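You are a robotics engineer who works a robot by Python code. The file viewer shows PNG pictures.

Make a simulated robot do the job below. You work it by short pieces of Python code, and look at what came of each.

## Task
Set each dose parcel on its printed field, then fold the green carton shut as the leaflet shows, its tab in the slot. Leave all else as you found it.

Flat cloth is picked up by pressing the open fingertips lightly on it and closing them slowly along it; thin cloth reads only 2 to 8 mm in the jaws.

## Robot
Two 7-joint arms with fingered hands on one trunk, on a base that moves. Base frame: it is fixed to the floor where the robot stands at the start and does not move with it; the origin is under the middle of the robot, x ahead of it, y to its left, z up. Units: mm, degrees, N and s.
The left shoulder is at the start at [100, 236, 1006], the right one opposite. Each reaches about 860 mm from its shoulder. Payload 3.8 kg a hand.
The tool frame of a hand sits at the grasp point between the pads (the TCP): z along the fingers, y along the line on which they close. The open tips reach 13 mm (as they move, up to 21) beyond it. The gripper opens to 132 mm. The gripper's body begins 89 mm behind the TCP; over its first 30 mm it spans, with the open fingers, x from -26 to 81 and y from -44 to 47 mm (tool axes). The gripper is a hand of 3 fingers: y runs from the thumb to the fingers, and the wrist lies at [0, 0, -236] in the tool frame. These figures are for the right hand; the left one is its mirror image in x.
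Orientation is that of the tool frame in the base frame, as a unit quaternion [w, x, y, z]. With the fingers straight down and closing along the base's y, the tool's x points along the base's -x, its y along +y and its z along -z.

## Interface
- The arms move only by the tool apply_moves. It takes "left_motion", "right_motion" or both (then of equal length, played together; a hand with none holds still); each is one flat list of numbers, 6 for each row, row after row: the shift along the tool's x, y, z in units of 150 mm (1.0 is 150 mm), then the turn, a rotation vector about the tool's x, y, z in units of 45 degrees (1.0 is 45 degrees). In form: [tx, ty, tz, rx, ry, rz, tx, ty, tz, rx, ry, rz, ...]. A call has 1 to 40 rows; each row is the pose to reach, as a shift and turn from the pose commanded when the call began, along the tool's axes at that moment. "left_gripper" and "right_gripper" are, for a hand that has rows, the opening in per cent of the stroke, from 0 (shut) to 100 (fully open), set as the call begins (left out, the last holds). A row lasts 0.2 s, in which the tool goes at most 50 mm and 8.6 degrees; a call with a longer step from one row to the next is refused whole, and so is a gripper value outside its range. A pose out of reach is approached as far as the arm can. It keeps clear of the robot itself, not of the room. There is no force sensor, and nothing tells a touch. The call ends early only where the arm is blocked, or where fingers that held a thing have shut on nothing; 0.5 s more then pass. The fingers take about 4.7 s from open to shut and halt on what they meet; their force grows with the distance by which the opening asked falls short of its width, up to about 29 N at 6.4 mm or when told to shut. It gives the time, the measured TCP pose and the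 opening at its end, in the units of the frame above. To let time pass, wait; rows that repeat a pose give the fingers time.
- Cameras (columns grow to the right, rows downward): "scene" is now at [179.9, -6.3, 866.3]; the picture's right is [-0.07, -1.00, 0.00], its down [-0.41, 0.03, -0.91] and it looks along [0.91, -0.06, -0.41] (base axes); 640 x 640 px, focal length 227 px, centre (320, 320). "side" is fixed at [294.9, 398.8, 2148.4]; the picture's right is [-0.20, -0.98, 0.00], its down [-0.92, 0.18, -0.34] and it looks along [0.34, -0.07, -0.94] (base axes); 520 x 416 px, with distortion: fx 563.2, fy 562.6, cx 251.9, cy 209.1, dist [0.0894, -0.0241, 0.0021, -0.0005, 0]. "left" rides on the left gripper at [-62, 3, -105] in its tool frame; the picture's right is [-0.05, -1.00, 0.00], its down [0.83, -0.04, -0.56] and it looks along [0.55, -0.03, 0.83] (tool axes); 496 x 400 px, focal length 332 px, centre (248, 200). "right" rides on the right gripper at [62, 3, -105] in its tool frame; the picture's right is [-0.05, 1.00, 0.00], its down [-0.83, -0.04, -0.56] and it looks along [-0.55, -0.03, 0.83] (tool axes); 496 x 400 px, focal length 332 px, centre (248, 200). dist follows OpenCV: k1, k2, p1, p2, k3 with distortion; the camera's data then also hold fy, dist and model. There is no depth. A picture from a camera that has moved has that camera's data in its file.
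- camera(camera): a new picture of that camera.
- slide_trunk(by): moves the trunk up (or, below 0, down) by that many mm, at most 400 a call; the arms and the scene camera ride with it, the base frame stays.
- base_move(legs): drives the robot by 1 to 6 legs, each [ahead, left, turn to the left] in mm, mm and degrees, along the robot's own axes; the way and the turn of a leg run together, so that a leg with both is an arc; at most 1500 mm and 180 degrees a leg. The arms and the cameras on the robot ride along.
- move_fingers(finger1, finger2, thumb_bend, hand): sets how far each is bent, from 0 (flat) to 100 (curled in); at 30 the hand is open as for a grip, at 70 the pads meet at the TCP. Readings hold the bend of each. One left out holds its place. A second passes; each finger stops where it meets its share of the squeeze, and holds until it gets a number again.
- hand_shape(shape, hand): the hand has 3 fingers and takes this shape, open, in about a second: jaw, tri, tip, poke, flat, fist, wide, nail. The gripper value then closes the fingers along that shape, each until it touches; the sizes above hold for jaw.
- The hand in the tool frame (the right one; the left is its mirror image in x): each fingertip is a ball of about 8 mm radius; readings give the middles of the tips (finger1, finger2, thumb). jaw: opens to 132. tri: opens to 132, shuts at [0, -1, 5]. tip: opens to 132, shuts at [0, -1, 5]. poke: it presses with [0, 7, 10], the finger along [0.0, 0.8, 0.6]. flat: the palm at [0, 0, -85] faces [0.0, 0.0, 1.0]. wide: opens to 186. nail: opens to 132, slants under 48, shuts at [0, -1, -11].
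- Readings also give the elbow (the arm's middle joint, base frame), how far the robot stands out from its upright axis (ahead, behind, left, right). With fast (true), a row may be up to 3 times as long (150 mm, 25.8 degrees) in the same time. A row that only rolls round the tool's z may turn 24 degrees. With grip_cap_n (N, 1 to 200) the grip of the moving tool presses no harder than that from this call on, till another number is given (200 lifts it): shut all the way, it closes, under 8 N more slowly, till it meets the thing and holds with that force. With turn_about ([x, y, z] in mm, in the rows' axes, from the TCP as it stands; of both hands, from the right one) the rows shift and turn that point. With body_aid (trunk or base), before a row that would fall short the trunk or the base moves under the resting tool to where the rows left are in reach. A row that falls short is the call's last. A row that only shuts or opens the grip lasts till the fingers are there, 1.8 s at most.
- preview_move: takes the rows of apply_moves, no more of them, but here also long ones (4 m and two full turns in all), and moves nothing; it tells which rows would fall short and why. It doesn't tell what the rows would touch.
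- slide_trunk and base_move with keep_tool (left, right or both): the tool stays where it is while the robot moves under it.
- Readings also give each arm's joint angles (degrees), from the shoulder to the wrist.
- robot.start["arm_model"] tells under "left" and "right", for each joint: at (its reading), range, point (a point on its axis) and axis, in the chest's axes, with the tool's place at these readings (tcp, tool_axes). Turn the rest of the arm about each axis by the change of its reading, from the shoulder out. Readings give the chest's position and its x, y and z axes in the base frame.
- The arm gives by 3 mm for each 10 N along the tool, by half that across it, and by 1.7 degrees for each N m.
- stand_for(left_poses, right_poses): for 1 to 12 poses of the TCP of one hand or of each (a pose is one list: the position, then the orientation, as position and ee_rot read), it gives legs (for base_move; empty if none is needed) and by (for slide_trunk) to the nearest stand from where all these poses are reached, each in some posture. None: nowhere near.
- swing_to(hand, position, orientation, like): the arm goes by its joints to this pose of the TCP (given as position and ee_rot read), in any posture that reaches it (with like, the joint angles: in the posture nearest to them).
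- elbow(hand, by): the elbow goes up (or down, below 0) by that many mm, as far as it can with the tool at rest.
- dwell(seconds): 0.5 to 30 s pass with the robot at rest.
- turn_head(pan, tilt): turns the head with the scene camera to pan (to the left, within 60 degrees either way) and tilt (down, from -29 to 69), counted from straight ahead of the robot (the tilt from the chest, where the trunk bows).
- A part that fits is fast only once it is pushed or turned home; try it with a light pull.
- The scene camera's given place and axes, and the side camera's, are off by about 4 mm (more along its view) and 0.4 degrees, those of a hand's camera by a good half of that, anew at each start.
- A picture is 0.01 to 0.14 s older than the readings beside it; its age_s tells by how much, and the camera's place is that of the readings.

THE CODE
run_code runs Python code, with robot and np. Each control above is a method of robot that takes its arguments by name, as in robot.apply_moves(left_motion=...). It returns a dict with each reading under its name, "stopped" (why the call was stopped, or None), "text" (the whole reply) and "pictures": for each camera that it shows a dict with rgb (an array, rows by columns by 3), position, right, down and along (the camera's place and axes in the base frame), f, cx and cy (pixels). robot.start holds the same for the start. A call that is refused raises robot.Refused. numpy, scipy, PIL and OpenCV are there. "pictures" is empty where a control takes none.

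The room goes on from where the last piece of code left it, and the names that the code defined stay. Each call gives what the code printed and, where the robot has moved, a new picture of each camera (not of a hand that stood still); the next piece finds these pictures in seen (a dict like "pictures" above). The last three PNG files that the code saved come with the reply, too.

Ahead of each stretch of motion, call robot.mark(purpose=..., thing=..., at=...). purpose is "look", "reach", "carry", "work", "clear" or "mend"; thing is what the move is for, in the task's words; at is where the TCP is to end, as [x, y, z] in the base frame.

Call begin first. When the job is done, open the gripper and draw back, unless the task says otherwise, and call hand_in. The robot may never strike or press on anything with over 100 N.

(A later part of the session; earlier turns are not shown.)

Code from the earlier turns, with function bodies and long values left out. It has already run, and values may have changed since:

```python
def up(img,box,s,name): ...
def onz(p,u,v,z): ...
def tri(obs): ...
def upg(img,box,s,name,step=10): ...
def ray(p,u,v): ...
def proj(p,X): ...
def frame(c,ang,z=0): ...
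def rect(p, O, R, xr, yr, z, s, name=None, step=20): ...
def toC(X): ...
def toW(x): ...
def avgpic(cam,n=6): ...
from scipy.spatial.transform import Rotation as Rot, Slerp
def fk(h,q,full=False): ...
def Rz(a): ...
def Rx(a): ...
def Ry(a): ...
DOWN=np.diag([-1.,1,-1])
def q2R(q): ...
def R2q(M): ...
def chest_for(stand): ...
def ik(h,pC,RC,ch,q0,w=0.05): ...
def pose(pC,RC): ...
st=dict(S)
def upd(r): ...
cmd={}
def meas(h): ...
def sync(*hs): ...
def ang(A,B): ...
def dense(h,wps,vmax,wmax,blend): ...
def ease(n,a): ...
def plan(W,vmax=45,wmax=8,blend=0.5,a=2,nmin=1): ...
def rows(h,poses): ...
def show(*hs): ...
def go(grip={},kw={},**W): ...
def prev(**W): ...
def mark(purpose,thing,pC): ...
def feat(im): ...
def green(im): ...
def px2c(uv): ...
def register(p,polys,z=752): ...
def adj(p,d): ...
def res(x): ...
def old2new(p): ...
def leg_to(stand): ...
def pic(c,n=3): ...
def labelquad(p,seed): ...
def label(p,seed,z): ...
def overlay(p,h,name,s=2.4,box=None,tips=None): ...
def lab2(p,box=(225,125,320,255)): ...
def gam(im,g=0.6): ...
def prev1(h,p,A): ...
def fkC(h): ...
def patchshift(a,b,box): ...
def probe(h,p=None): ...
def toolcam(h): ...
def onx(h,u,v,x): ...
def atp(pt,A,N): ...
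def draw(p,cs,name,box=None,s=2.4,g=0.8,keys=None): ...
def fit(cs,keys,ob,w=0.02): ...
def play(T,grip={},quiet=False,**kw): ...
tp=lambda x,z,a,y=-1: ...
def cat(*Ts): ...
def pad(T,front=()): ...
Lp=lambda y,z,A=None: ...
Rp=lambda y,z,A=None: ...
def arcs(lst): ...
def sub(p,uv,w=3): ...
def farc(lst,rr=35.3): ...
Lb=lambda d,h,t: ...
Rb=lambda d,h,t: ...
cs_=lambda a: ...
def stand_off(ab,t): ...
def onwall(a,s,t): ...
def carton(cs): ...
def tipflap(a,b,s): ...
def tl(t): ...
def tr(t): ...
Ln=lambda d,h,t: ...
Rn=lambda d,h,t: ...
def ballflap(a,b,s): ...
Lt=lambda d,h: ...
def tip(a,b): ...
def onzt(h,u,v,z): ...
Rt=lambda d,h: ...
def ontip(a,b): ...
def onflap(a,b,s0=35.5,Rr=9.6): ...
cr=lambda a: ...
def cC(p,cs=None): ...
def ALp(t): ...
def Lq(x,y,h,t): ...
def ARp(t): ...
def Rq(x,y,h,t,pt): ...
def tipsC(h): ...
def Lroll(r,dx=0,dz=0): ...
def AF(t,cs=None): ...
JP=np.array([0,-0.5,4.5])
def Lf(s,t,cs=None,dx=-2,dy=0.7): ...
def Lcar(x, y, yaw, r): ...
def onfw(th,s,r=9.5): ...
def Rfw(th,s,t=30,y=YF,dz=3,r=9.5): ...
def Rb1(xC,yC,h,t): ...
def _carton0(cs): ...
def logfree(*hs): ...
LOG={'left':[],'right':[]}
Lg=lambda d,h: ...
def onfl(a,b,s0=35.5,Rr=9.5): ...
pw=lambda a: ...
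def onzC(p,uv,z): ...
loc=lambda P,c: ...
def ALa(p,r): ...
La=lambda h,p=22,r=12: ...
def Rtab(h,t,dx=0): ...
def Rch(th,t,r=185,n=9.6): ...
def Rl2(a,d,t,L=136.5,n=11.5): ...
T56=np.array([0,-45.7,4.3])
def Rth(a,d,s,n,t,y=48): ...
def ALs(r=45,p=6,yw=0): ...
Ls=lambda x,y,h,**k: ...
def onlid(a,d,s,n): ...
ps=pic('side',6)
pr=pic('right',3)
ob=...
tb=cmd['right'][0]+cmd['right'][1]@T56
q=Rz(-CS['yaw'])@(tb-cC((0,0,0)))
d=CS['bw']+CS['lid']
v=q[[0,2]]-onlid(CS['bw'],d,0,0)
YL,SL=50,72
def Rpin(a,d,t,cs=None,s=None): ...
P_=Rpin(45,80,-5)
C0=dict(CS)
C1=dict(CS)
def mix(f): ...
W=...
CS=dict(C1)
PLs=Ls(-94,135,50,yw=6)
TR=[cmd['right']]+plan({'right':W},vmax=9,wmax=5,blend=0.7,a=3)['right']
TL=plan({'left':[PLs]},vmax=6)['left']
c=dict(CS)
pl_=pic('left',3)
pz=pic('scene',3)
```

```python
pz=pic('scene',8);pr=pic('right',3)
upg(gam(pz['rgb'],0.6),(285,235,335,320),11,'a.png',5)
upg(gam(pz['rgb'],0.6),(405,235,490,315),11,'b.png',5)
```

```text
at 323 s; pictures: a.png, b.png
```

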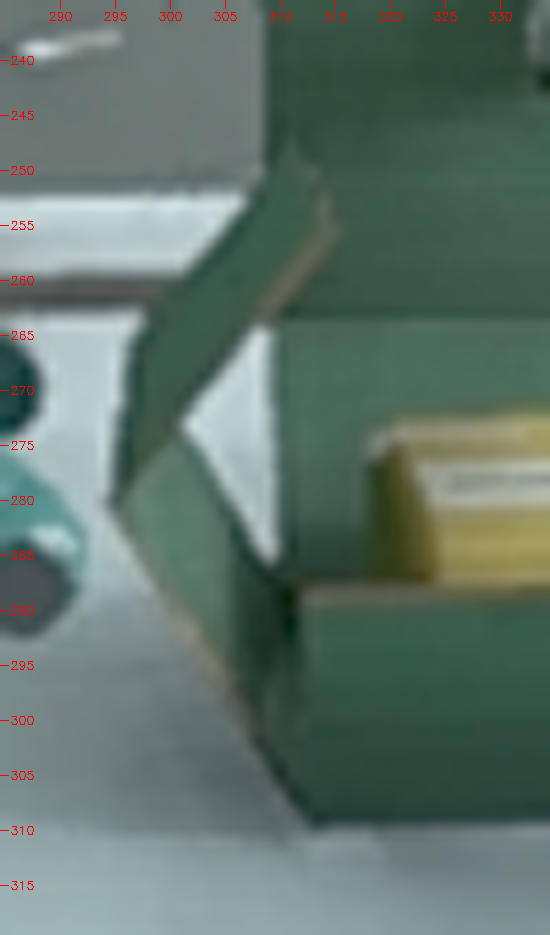

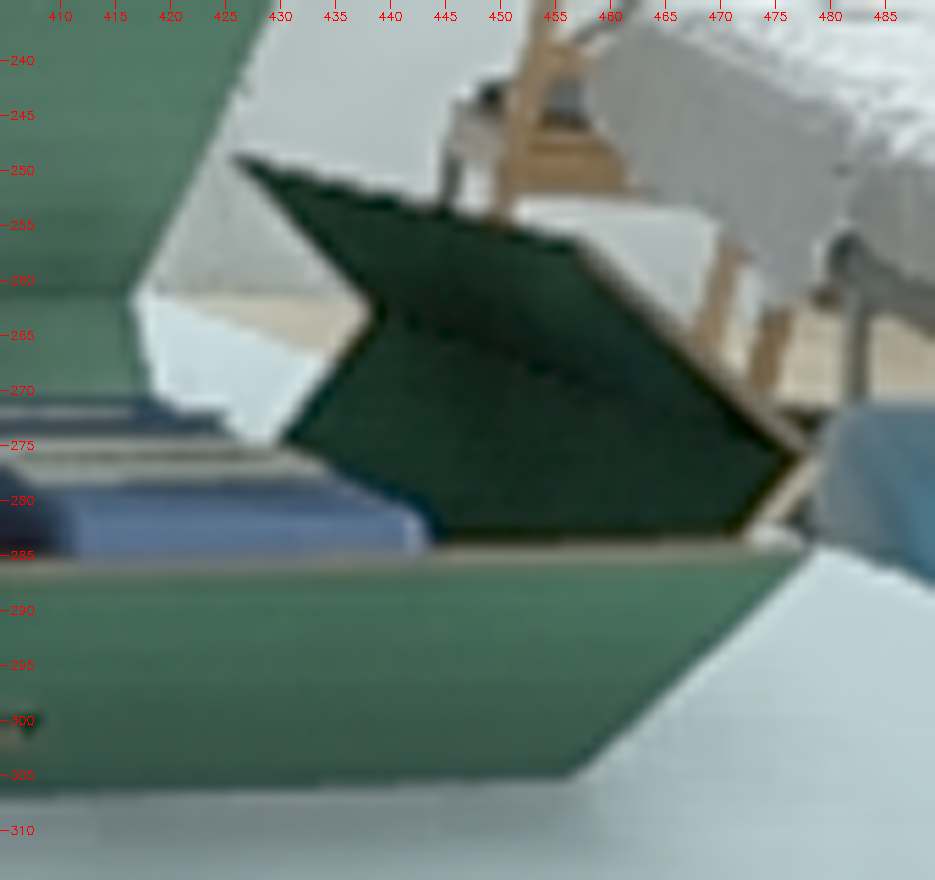

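```python
c=dict(CS);c.update(bw=44,lid=74)
ob=[(pz,'fw',3,(313,309.5)),(pz,'fw',0,(456.5,305.3)),(pz,'fw',1,(479,284)),(pz,'fw',2,(311.8,288.5)),(pz,'flap',4,(307.8,196)),(pz,'flap',1,(447.7,196)),(pz,'fl',1,(315,255.3)),(pz,'fl',2,(311.5,247.5)),(pz,'wl',1,(294.7,280.5)),(pz,'wr',1,(478,276)),(pz,'fr',2,(425.3,248.7)),(pz,'fr',1,(456.7,256.5)),(pz,'wr',2,(438.7,263)),(pz,'lid',0,(416.5,261.7)),
(pl_,'bw',3,(390,143.5)),(pl_,'fw',2,(123,187)),(pl_,'fw',3,(191,123)),(pl_,'wl',2,(410,212)),(pl_,'fl',2,(366,276)),(pr,'flap',4,(197,378)),(pr,'tab',3,(130,219))]
CS=fit(c,['x','y','yaw','bw','lid','wl','fl','wr','fr'],ob);print(tip(CS['wl'],CS['fl']),tip(CS['wr'],CS['fr']))
def pinloc():
    tb=cmd['right'][0]+cmd['right'][1]@JP;q=Rz(-CS['yaw'])@(tb-cC((0,0,0)));d=CS['bw']+CS['lid'];v=q[[0,2]]-onlid(CS['bw'],d,0,0);print(q,v@cs_(d),v@cs_(d+90));return q[1],v@cs_(d)
YL,SL=pinloc()
C1=dict(CS);C1['yaw']=0;C1['x']-=np.radians(CS['yaw'])*YL;C1['y']+=np.radians(CS['yaw'])*50
W=[Rpin(50,125,59,C1),Rpin(56,131,65,C1),Rpin(60,136,68,C1)]
print(Rpin(CS['bw'],CS['bw']+CS['lid'],52,C1)[0],cmd['right'][0])
mark('work','lid of the green carton',W[-1][0])
play(plan({'right':W},vmax=6,wmax=4,blend=0.5,a=2));logfree('right')
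c=dict(CS);c.update(bw=60,lid=76)
pl_=pic('left',3);draw(pl_,c,'c.png',None,2,keys=['bw','lid','flap','tab','wl','fl','fw'])
pz=pic('scene',3);draw(pz,c,'a.png',(275,170,505,330),4.5,keys=['bw','lid','flap','wr','fr','fw','wl','fl'])
```

```text
{'x': -1.9, 'y': -7.9, 'yaw': 0.5, 'flap': 0, 'tab': 89, 'wr': 60.3, 'fr': 83.1, 'wl': 61.8, 'fl': 70.0, 'roll': 0, 'fw': 53, 'bw': 47.7, 'lid': 70.6} rms 1.15
[-3.8 71.9] [-8.2 65.5]
[49.8 45.5 98.6] 71.69001766468938 1.1958881470005038
[ 44.7  38.  857.8] [ 43.6  38.  857.2]
right pos [ 16.2  37.2 848.9] err [-2.1 -0.8 -0.5] ang 0.0 gap 0.0 q [115.3, 51.2, -91.1, 138.3, 15.7, -106.9, -68.1]
right err [-1.4 -0.3  0.3  0.   0.  -0. ] cam [-1.6 -0.3  0.1] mean [-0.8 -0.5 -0.3 -0.   0.2 -0.1]
at 325 s; pictures: scene, right, side, c.png, a.png
```

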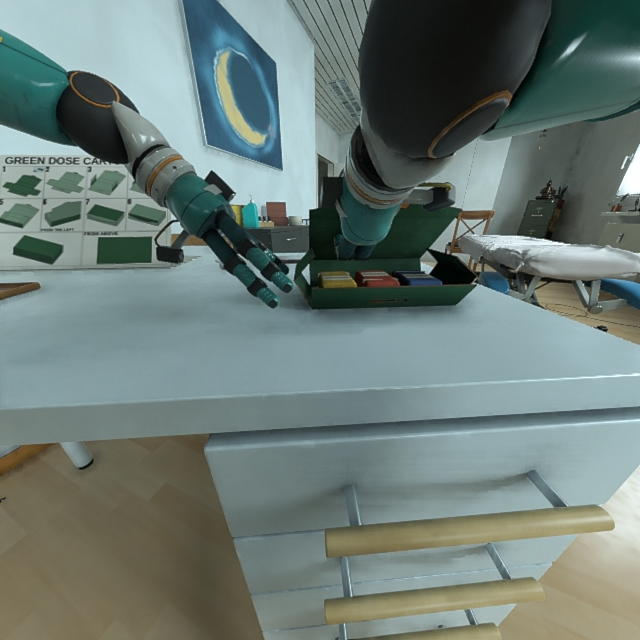

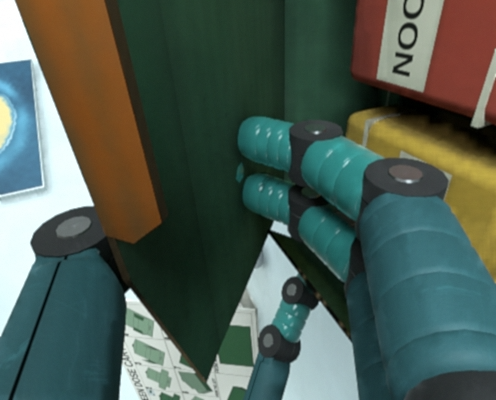

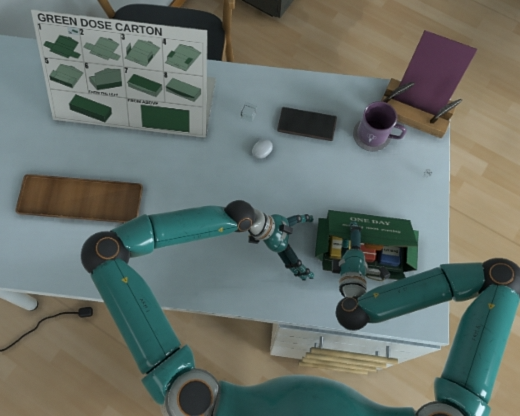

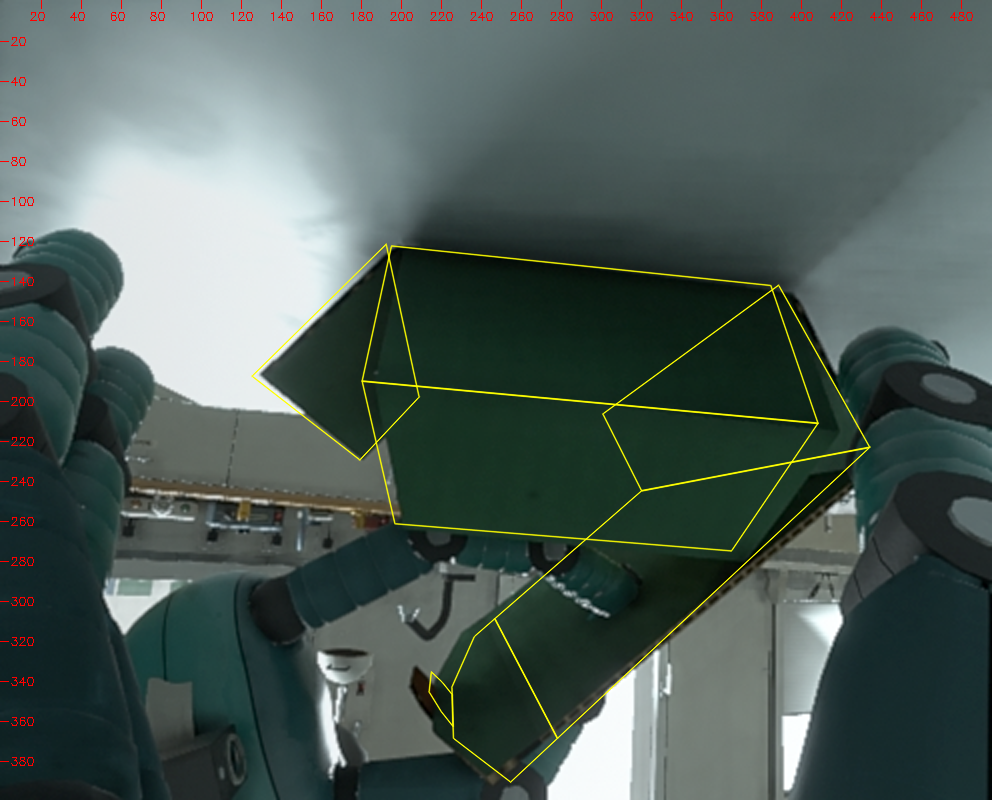

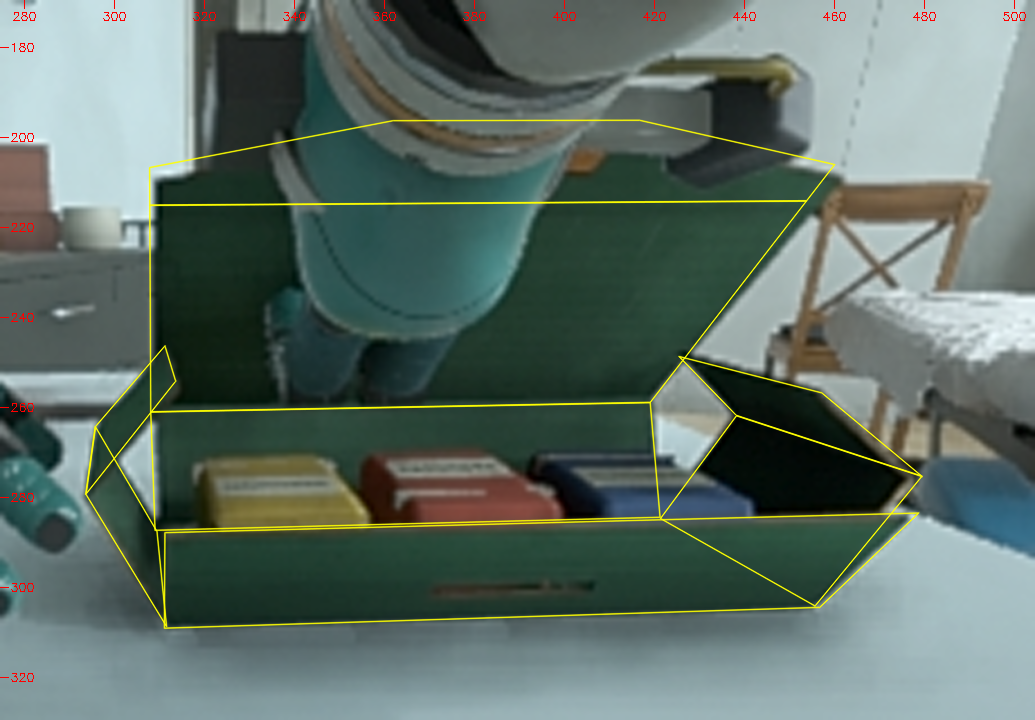

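```python
W=[Rpin(63,143,63,C1),Rpin(67,151,56,C1),Rpin(71,158,50,C1)]
mark('work','lid of the green carton',W[-1][0])
play(plan({'right':W},vmax=5,wmax=3,blend=0.5,a=2));logfree('right')
c=dict(CS);c.update(bw=71,lid=87,wl=64,fl=88,wr=62,fr=90)
pl_=pic('left',3);draw(pl_,c,'c.png',None,2,keys=['bw','lid','flap','tab','wl','fl','fw'])
pz=pic('scene',5);upg(gam(pz['rgb'],0.6),(280,200,500,320),5,'a.png',10)
```

```text
right pos [ -4.6  38.5 831.6] err [-0.1  0.5  0.1] ang 0.2 gap 0.1 q [115.7, 54.2, -81.2, 137.2, 39.2, -100.0, -72.0]
right err [ 0.2 -0.2  0.4  0.1  0.2  0.2] cam [-0.5 -1.1 -0.1] mean [-0.6 -0.4 -0.1  0.   0.2 -0. ]
at 327 s; pictures: scene, right, side, c.png, a.png
```

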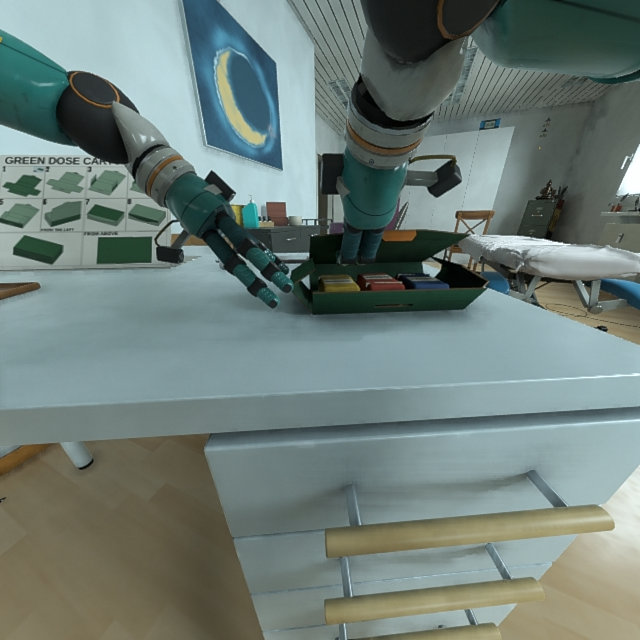

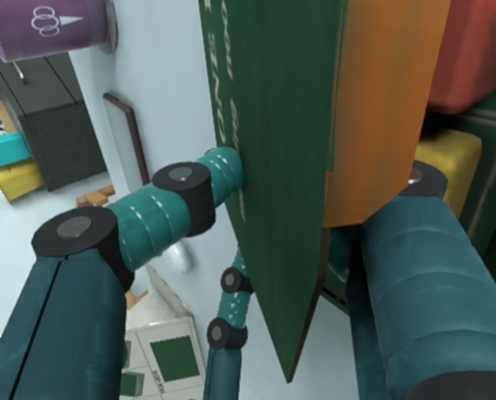

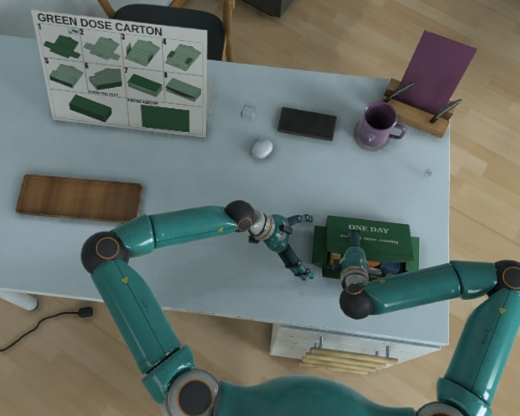

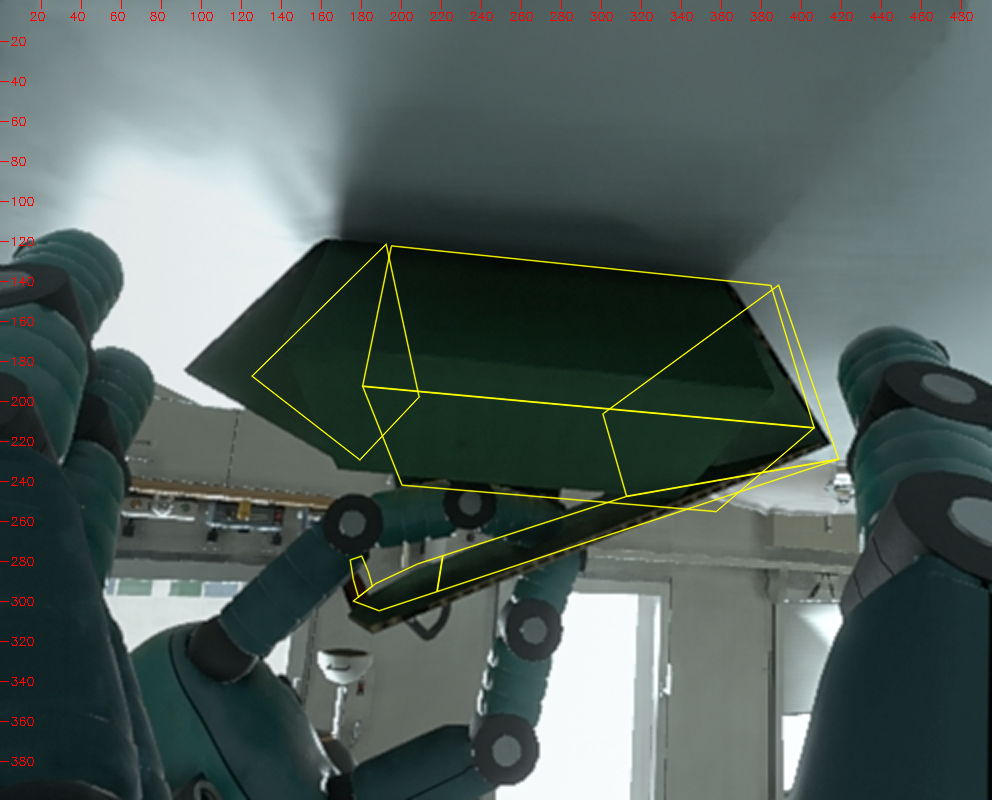

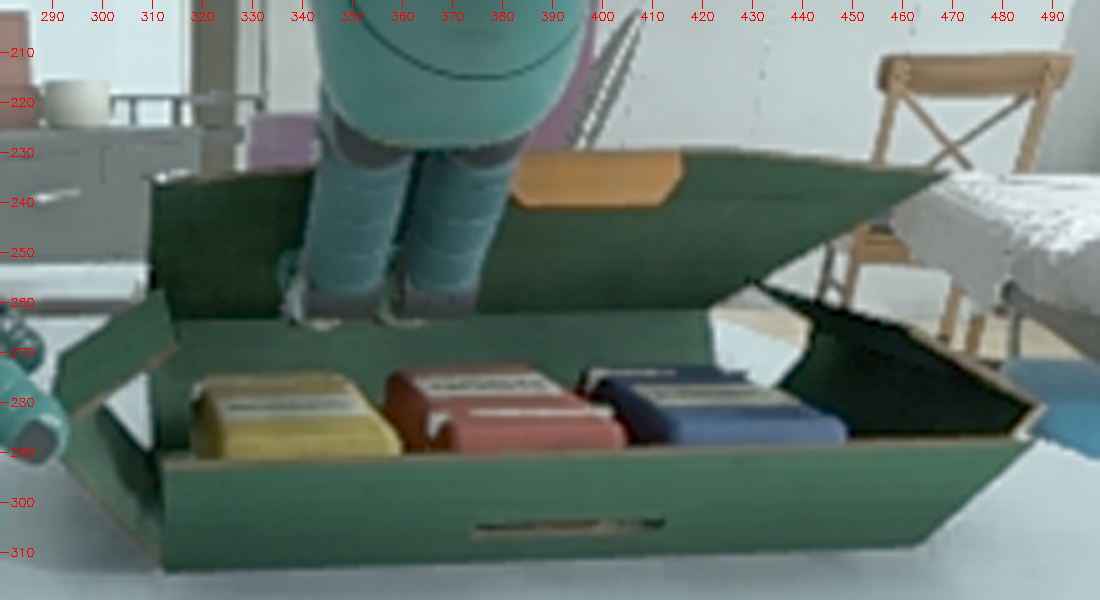

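```python
c=dict(CS);c.update(x=-17,bw=58,lid=97,wl=50,fl=98,wr=50,fr=100)
pr=pic('right',3)
obS=[(pz,'fw',3,(312,313.8)),(pz,'fw',0,(463,308.5)),(pz,'fw',1,(486.5,287)),(pz,'fw',2,(312,291.8)),(pz,'flap',4,(309.5,236.5)),(pz,'flap',1,(469,234)),(pz,'fl',1,(315.3,269)),(pz,'fl',2,(312.3,257.7)),(pz,'wr',1,(487.7,281)),(pz,'fr',1,(460,264.7)),(pz,'wr',2,(442,264.5)),(pz,'lid',0,(421,261.3))]
obL=[(pl_,'fw',2,(92,184)),(pl_,'fw',3,(161,119)),(pl_,'bw',3,(365,141)),(pl_,'lid',3,(414,220)),(pl_,'flap',4,(186,315)),(pl_,'fl',1,(168,233))]
CS=fit(c,['x','y','yaw','bw','lid','wl','fl','wr','fr'],obS+obL+[(pr,'flap',4,(288,381))]);print(tip(CS['wl'],CS['fl']),tip(CS['wr'],CS['fr']))
cl=fit(CS,['x','y','z'],obL,w=0.5)
YL,SL=pinloc()
```

```text
{'x': -16.2, 'y': -7.7, 'yaw': 1.0, 'flap': 0, 'tab': 89, 'wr': 56.9, 'fr': 98.3, 'wl': 52.5, 'fl': 96.6, 'roll': 0, 'fw': 53, 'bw': 55.4, 'lid': 98.0} rms 1.61
[-5.2 58.8] [-10.1  57.2]
{'x': -16.4, 'y': -5.6, 'yaw': 1.0, 'flap': 0, 'tab': 89, 'wr': 56.9, 'fr': 98.3, 'wl': 52.5, 'fl': 96.6, 'roll': 0, 'fw': 53, 'bw': 55.4, 'lid': 98.0, 'z': 758.6} rms 1.31
[16.4 45.4 72.7] 71.34499139768893 -0.8774000457558015
at 327 s; pictures: none, as the robot has not moved
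```

```python
cmd['left']=(cmd['left'][0]+[1.3,-0.5,0.2],cmd['left'][1]);LOG['left']=[]
CS.update(y=-6.6,yaw=0.7)
W=[Ls(-89,116,31,yw=6),Ls(-85,96,28.5,yw=6)]
mark('reach','front wall of the green carton',W[-1][0])
play(plan({'left':W},vmax=8,blend=0.5),quiet=True)
C1=dict(CS);C1.update(x=-13,yaw=0);C1['y']=(cmd['right'][0]+cmd['right'][1]@JP)[1]-YL
WR=[Rpin(68,157,50,C1),Rpin(80,161,51,C1)]
mark('work','back wall and front wall of the green carton',WR[-1][0])
play(plan({'left':[Ls(-76,96,28.5,yw=6),Ls(-71,96,28.5,yw=6)],'right':WR},vmax=3.5,blend=0.5));logfree('left','right')
c=dict(CS);c.update(x=-13,bw=80,lid=81,fw=66)
pl_=pic('left',3);draw(pl_,c,'c.png',None,2,keys=['bw','lid','flap','tab','wl','fl','fw'])
pz=pic('scene',5);draw(pz,c,'a.png',(270,210,500,330),4.8,g=0.6,keys=['bw','lid','flap','wr','fr','fw'])
```

```text
left pos [-14.8 104.5 777.7] err [ 0.3 -0.   1. ] ang 0.2 gap 131.5 q [118.4, 65.0, -95.1, 108.1, -57.8, 30.5, 50.9]
right pos [-24.9  36.7 831.9] err [-1.4 -1.3  2.2] ang 0.3 gap 0.0 q [115.3, 52.6, -82.0, 141.0, 37.6, -104.4, -68.6]
left err [ 0.8 -0.3  0.5 -0.   0.2  0. ] cam [ 0.7 -0.1 -0.5] mean [ 0.8 -0.3  0.5 -0.   0.2  0. ]
right err [-1.1 -0.8  1.3  0.1 -0.2  0.1] cam [-1.6 -0.8  0. ] mean [-0.7 -0.5  0.2  0.   0.1 -0. ]
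at 331 s; pictures: scene, right, left, side, c.png, a.png
```

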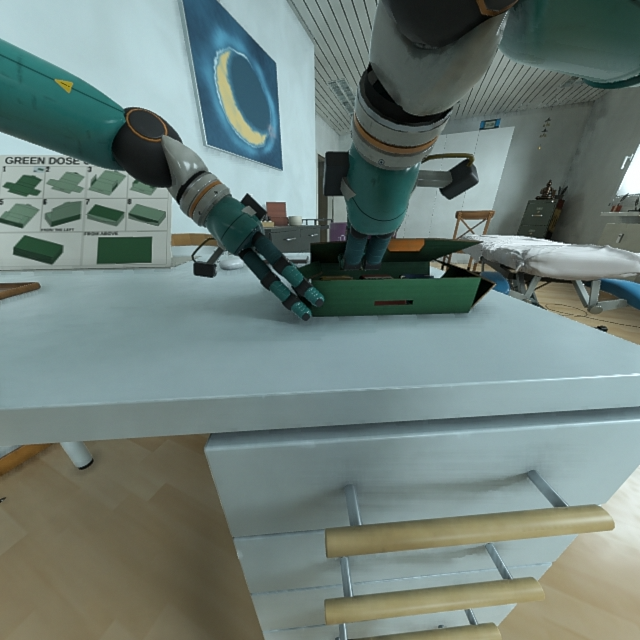

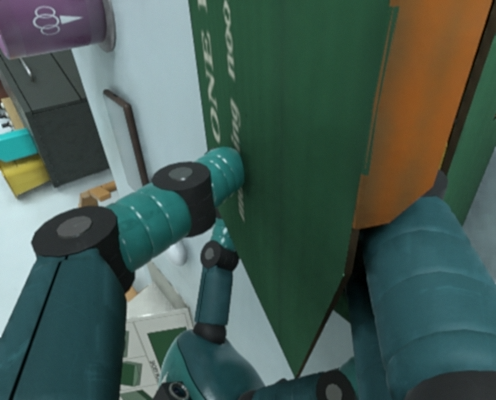

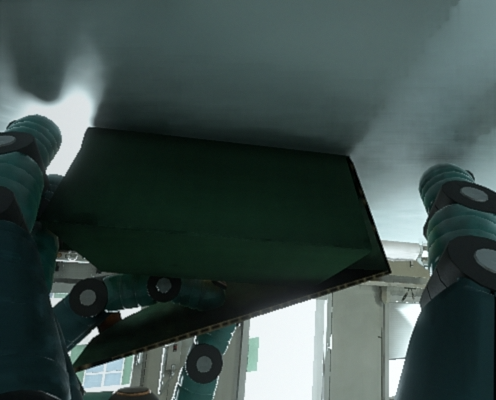

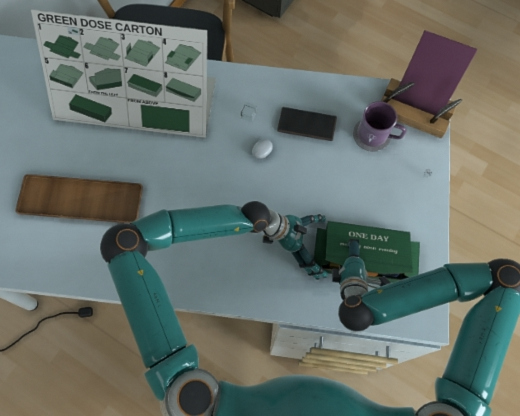

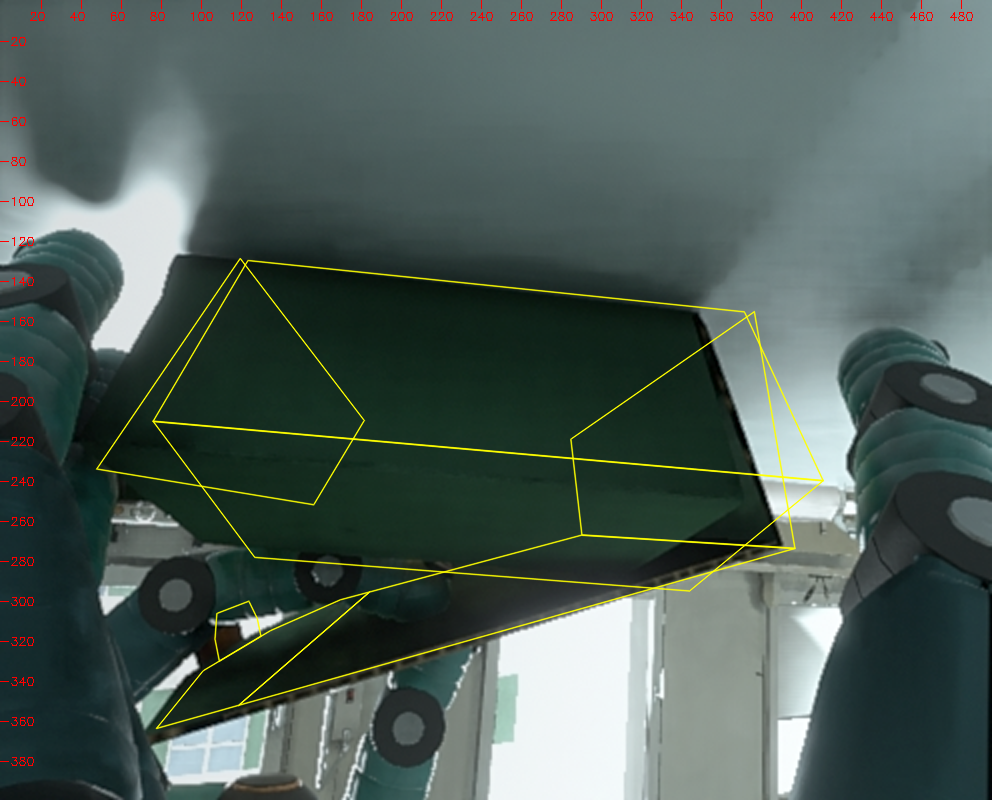

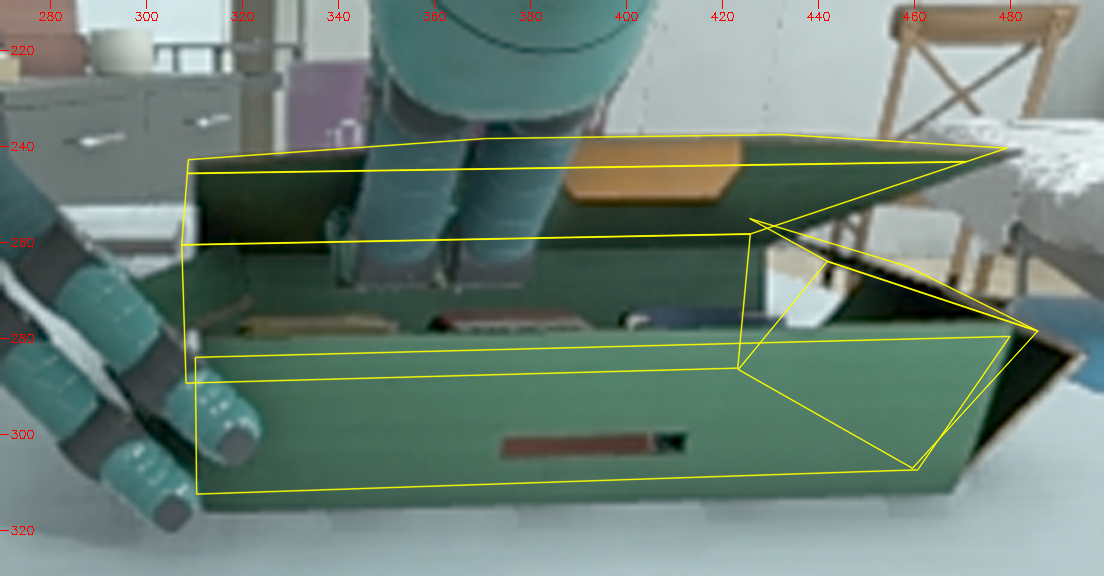

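```python
W=[Ls(-61,96,28,yw=5),Ls(-51,96.5,27.7,yw=0)]
mark('work','back wall and front wall of the green carton',W[-1][0])
p1,A1=cmd['right']
play(plan({'left':W,'right':[(p1+[0,0,1.0],A1)]},vmax=3.5,wmax=1.5,blend=0.5));logfree('left','right')
c=dict(CS);c.update(x=-9,bw=88,lid=72,fw=97)
pl_=pic('left',3);draw(pl_,c,'c.png',None,2,g=0.6,keys=['bw','lid','flap','tab','wl','fl','fw'])
pz=pic('scene',5);draw(pz,c,'a.png',(270,210,500,330),4.8,g=0.6,keys=['bw','lid','flap','wr','fr','fw'])
```

```text
left pos [  2.2  96.8 776.1] err [-4.  -0.7  0.2] ang 0.3 gap 131.6 q [114.6, 60.8, -89.1, 98.6, -51.4, 39.9, 38.9]
right pos [-23.5  37.8 831.4] err [-0.  -0.2  0.7] ang 0.3 gap 0.5 q [115.3, 52.5, -82.0, 140.8, 37.7, -104.5, -68.6]
left err [-2.3 -0.5  0.5 -0.1  0.1 -0.2] cam [-1.7 -0.4  0.3] mean [-0.7 -0.4  0.5 -0.1  0.2 -0.1]
right err [-0.5 -0.4  0.1  0.1 -0.3 -0.1] cam [-1.7 -0.5 -0.8] mean [-0.6 -0.5  0.2  0.   0.  -0. ]
at 333 s; pictures: scene, left, side, c.png, a.png
```

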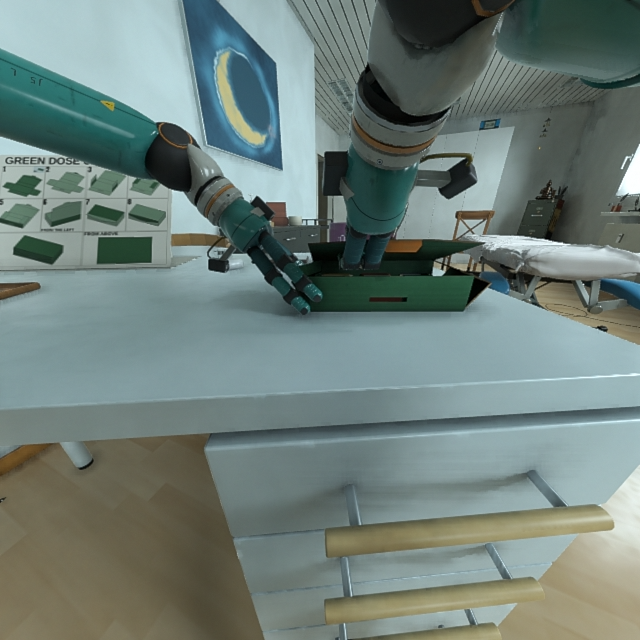

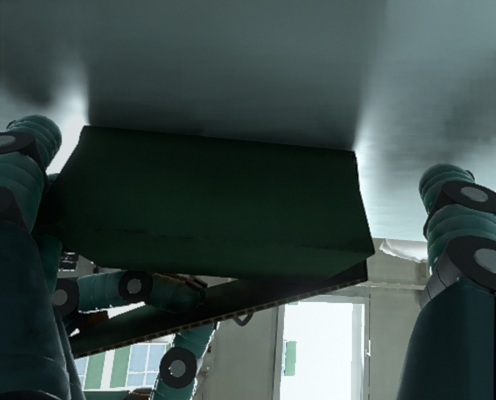

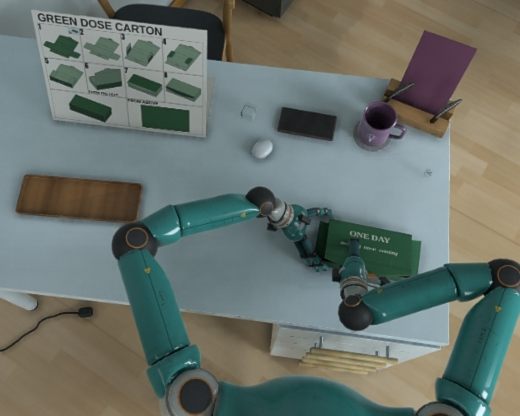

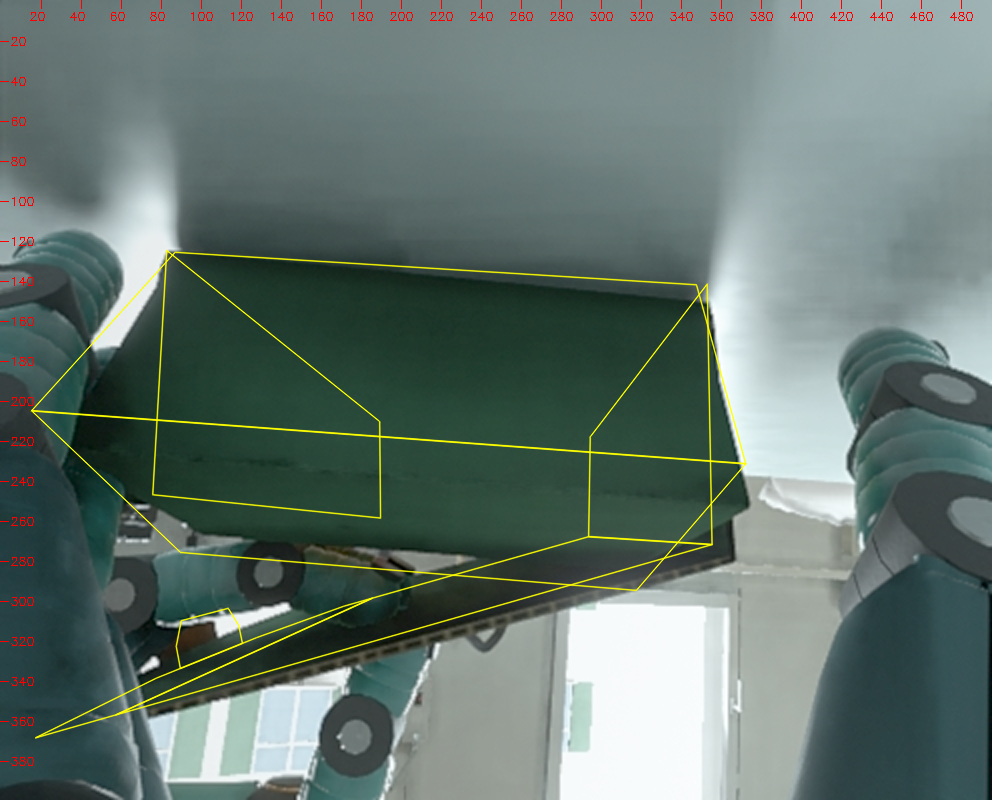

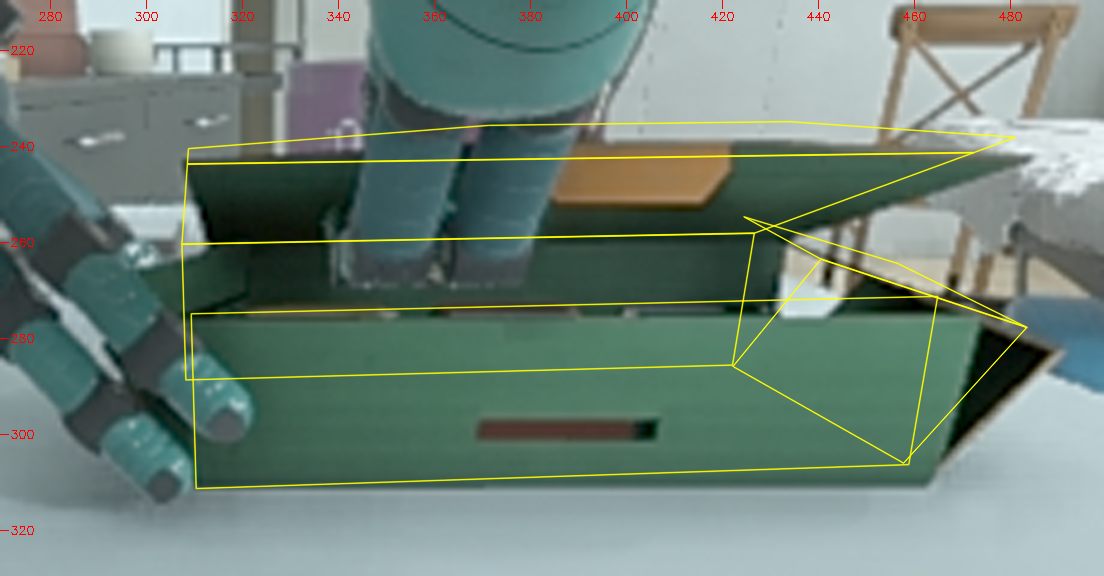

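```python
pr=pic('right',3);ps=pic('side',6)
c.update(yaw=-4,x=-15,y=-10,bw=85,lid=78,fw=92,wl=58,fl=105,wr=55,fr=105)
obS=[(pz,'fw',3,(310.5,311.3)),(pz,'fw',0,(463.5,311)),(pz,'fw',1,(474,276)),(pz,'flap',4,(307.5,243.3)),(pz,'flap',1,(485,242.5)),(pz,'wr',1,(490.7,282.5)),(pz,'lid',0,(433,260.5)),(pz,'slot',0,(406.3,301.2)),(pz,'slot',2,(369,297.2))]
obL=[(pl_,'fw',3,(84,125)),(pl_,'bw',3,(355,151)),(pl_,'lid',3,(366,280)),(pl_,'wl',2,(374,252)),(pl_,'fl',1,(98,266))]
CS=fit(c,['x','y','yaw','bw','lid','fw','wl','fl','wr'],obS+obL+[(pr,'flap',4,(295,375))]);print(tip(CS['wl'],CS['fl']))
cl=fit(CS,['x','y','z'],obL,w=0.5)
YL,SL=pinloc()
loc3=lambda P:Rz(-CS['yaw'])@(P-cC((0,0,0)))
print([np.round(loc3(t),1) for t in tipsC('left')])
draw(pr,CS,'a.png',None,2,keys=['lid','flap','tab','fw']);draw(ps,CS,'b.png',(290,195,450,305),6)
```

```text
{'x': -16.1, 'y': -8.2, 'yaw': -4.6, 'flap': 0, 'tab': 89, 'wr': 56.5, 'fr': 105, 'wl': 60.9, 'fl': 99.2, 'roll': 0, 'fw': 87.9, 'bw': 83.2, 'lid': 78.5} rms 2.21
[-14.3  55.8]
{'x': -16.2, 'y': -7.0, 'yaw': -4.6, 'flap': 0, 'tab': 89, 'wr': 56.5, 'fr': 105, 'wl': 60.9, 'fl': 99.2, 'roll': 0, 'fw': 87.9, 'bw': 83.2, 'lid': 78.5, 'z': 758.7} rms 2.31
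[-7.2 45.8 72. ] 69.5771943387982 -2.095341711031201
[array([-60.8, 110.3,  10.5]), array([-58.6,  93.1,  28.1]), array([ 88.5, 106.1,  13.1])]
at 333 s; pictures: a.png, b.png
```

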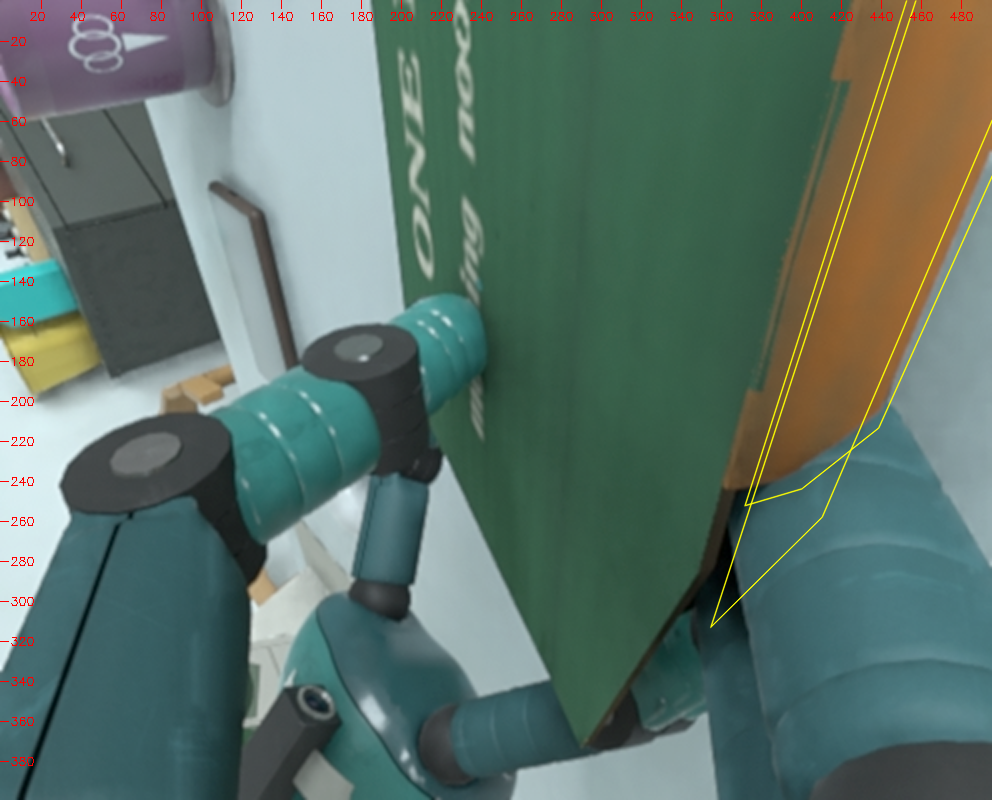

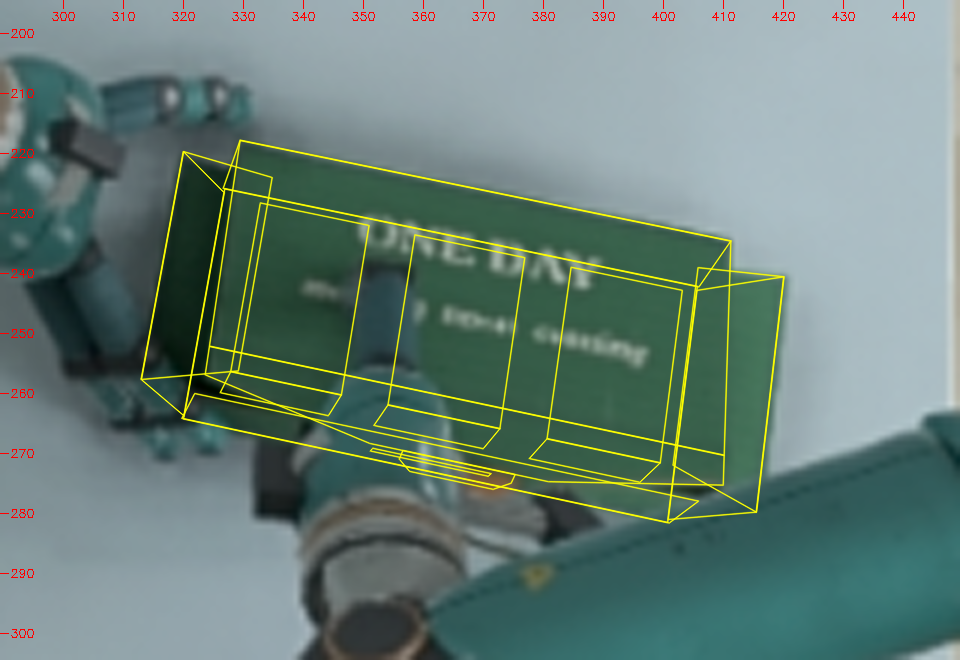

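```python
F81=np.array([12.2,61.8,5.])
Lz=lambda x,y,h,**k:atp(cC((x,y,h)),ALs(**k),F81)
P_=Lz(-59.5,96.5,27.7)
mark('work','front and back walls of the green carton',P_[0])
p0,A0=cmd['left'];sl=Slerp([0,1],Rot.from_matrix([A0,P_[1]]))
play({'left':[(p0+(P_[0]-p0)*f,sl(f).as_matrix()) for f in(0.22,0.44,0.67,0.89,1)]},grip={'left':81},quiet=True)
print([np.round(loc3(t),1) for t in tipsC('left')])
TH=cmd['right'][0]+cmd['right'][1]@np.array([0,-8.8,4.3]);print(loc3(TH))
def Rop(D,t,yaw,T): return atp(T,Rz(yaw)@Ry(-t)@Rz(90)@DOWN,np.array([0,-D/2-0.4,4.3]))
tD=lambda D:np.interp(D,[17,30,45,55,65,78,91],[51,42,31,23,16,10,5])
Ds=np.linspace(17,50,7)[1:]
T={'right':[Rop(D,tD(D),CS['yaw']*min(1,(D-17)/25),TH) for D in Ds]}
mark('work','lid of the green carton',T['right'][-1][0])
play(T,grip={'right':25});logfree('left','right');print(st['right_fingertips'])
pl_=pic('left',3);draw(pl_,CS,'c.png',None,2,g=0.6,keys=['bw','lid','flap','tab','fw'])
pz=pic('scene',5);draw(pz,CS,'a.png',(270,210,500,330),4.8,g=0.6,keys=['lid','flap','fw'])
```

```text
[array([-59.4, 111.9,   7.9]), array([-59.8,  94.7,  25.4]), array([61.8, 96.3, 12.6])]
[-2.2 46.2 78.6]
right pos [-41.3  39.7 827.7] err [-2.3 -0.3  0.5] ang 0.1 gap 33.2 q [116.6, 54.1, -70.9, 129.2, 68.9, -97.9, -75.8]
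left err [-1.  -0.2 -0.2 -0.1  0.3 -0. ] cam [-0.7 -0.1 -0.1] mean [-0.8 -0.3  0.3 -0.1  0.2 -0.1]
right err [-0.7 -0.3  0.1 -0.   0.   0.1] cam [ 0.3 -0.6  0.4] mean [-0.6 -0.4  0.2  0.   0.  -0. ]
[[11.4, 22.1, 3.9], [-12.2, 17.3, 4.2], [-0.4, -25.3, 3.3]]
at 337 s; pictures: scene, right, left, side, c.png, a.png
```

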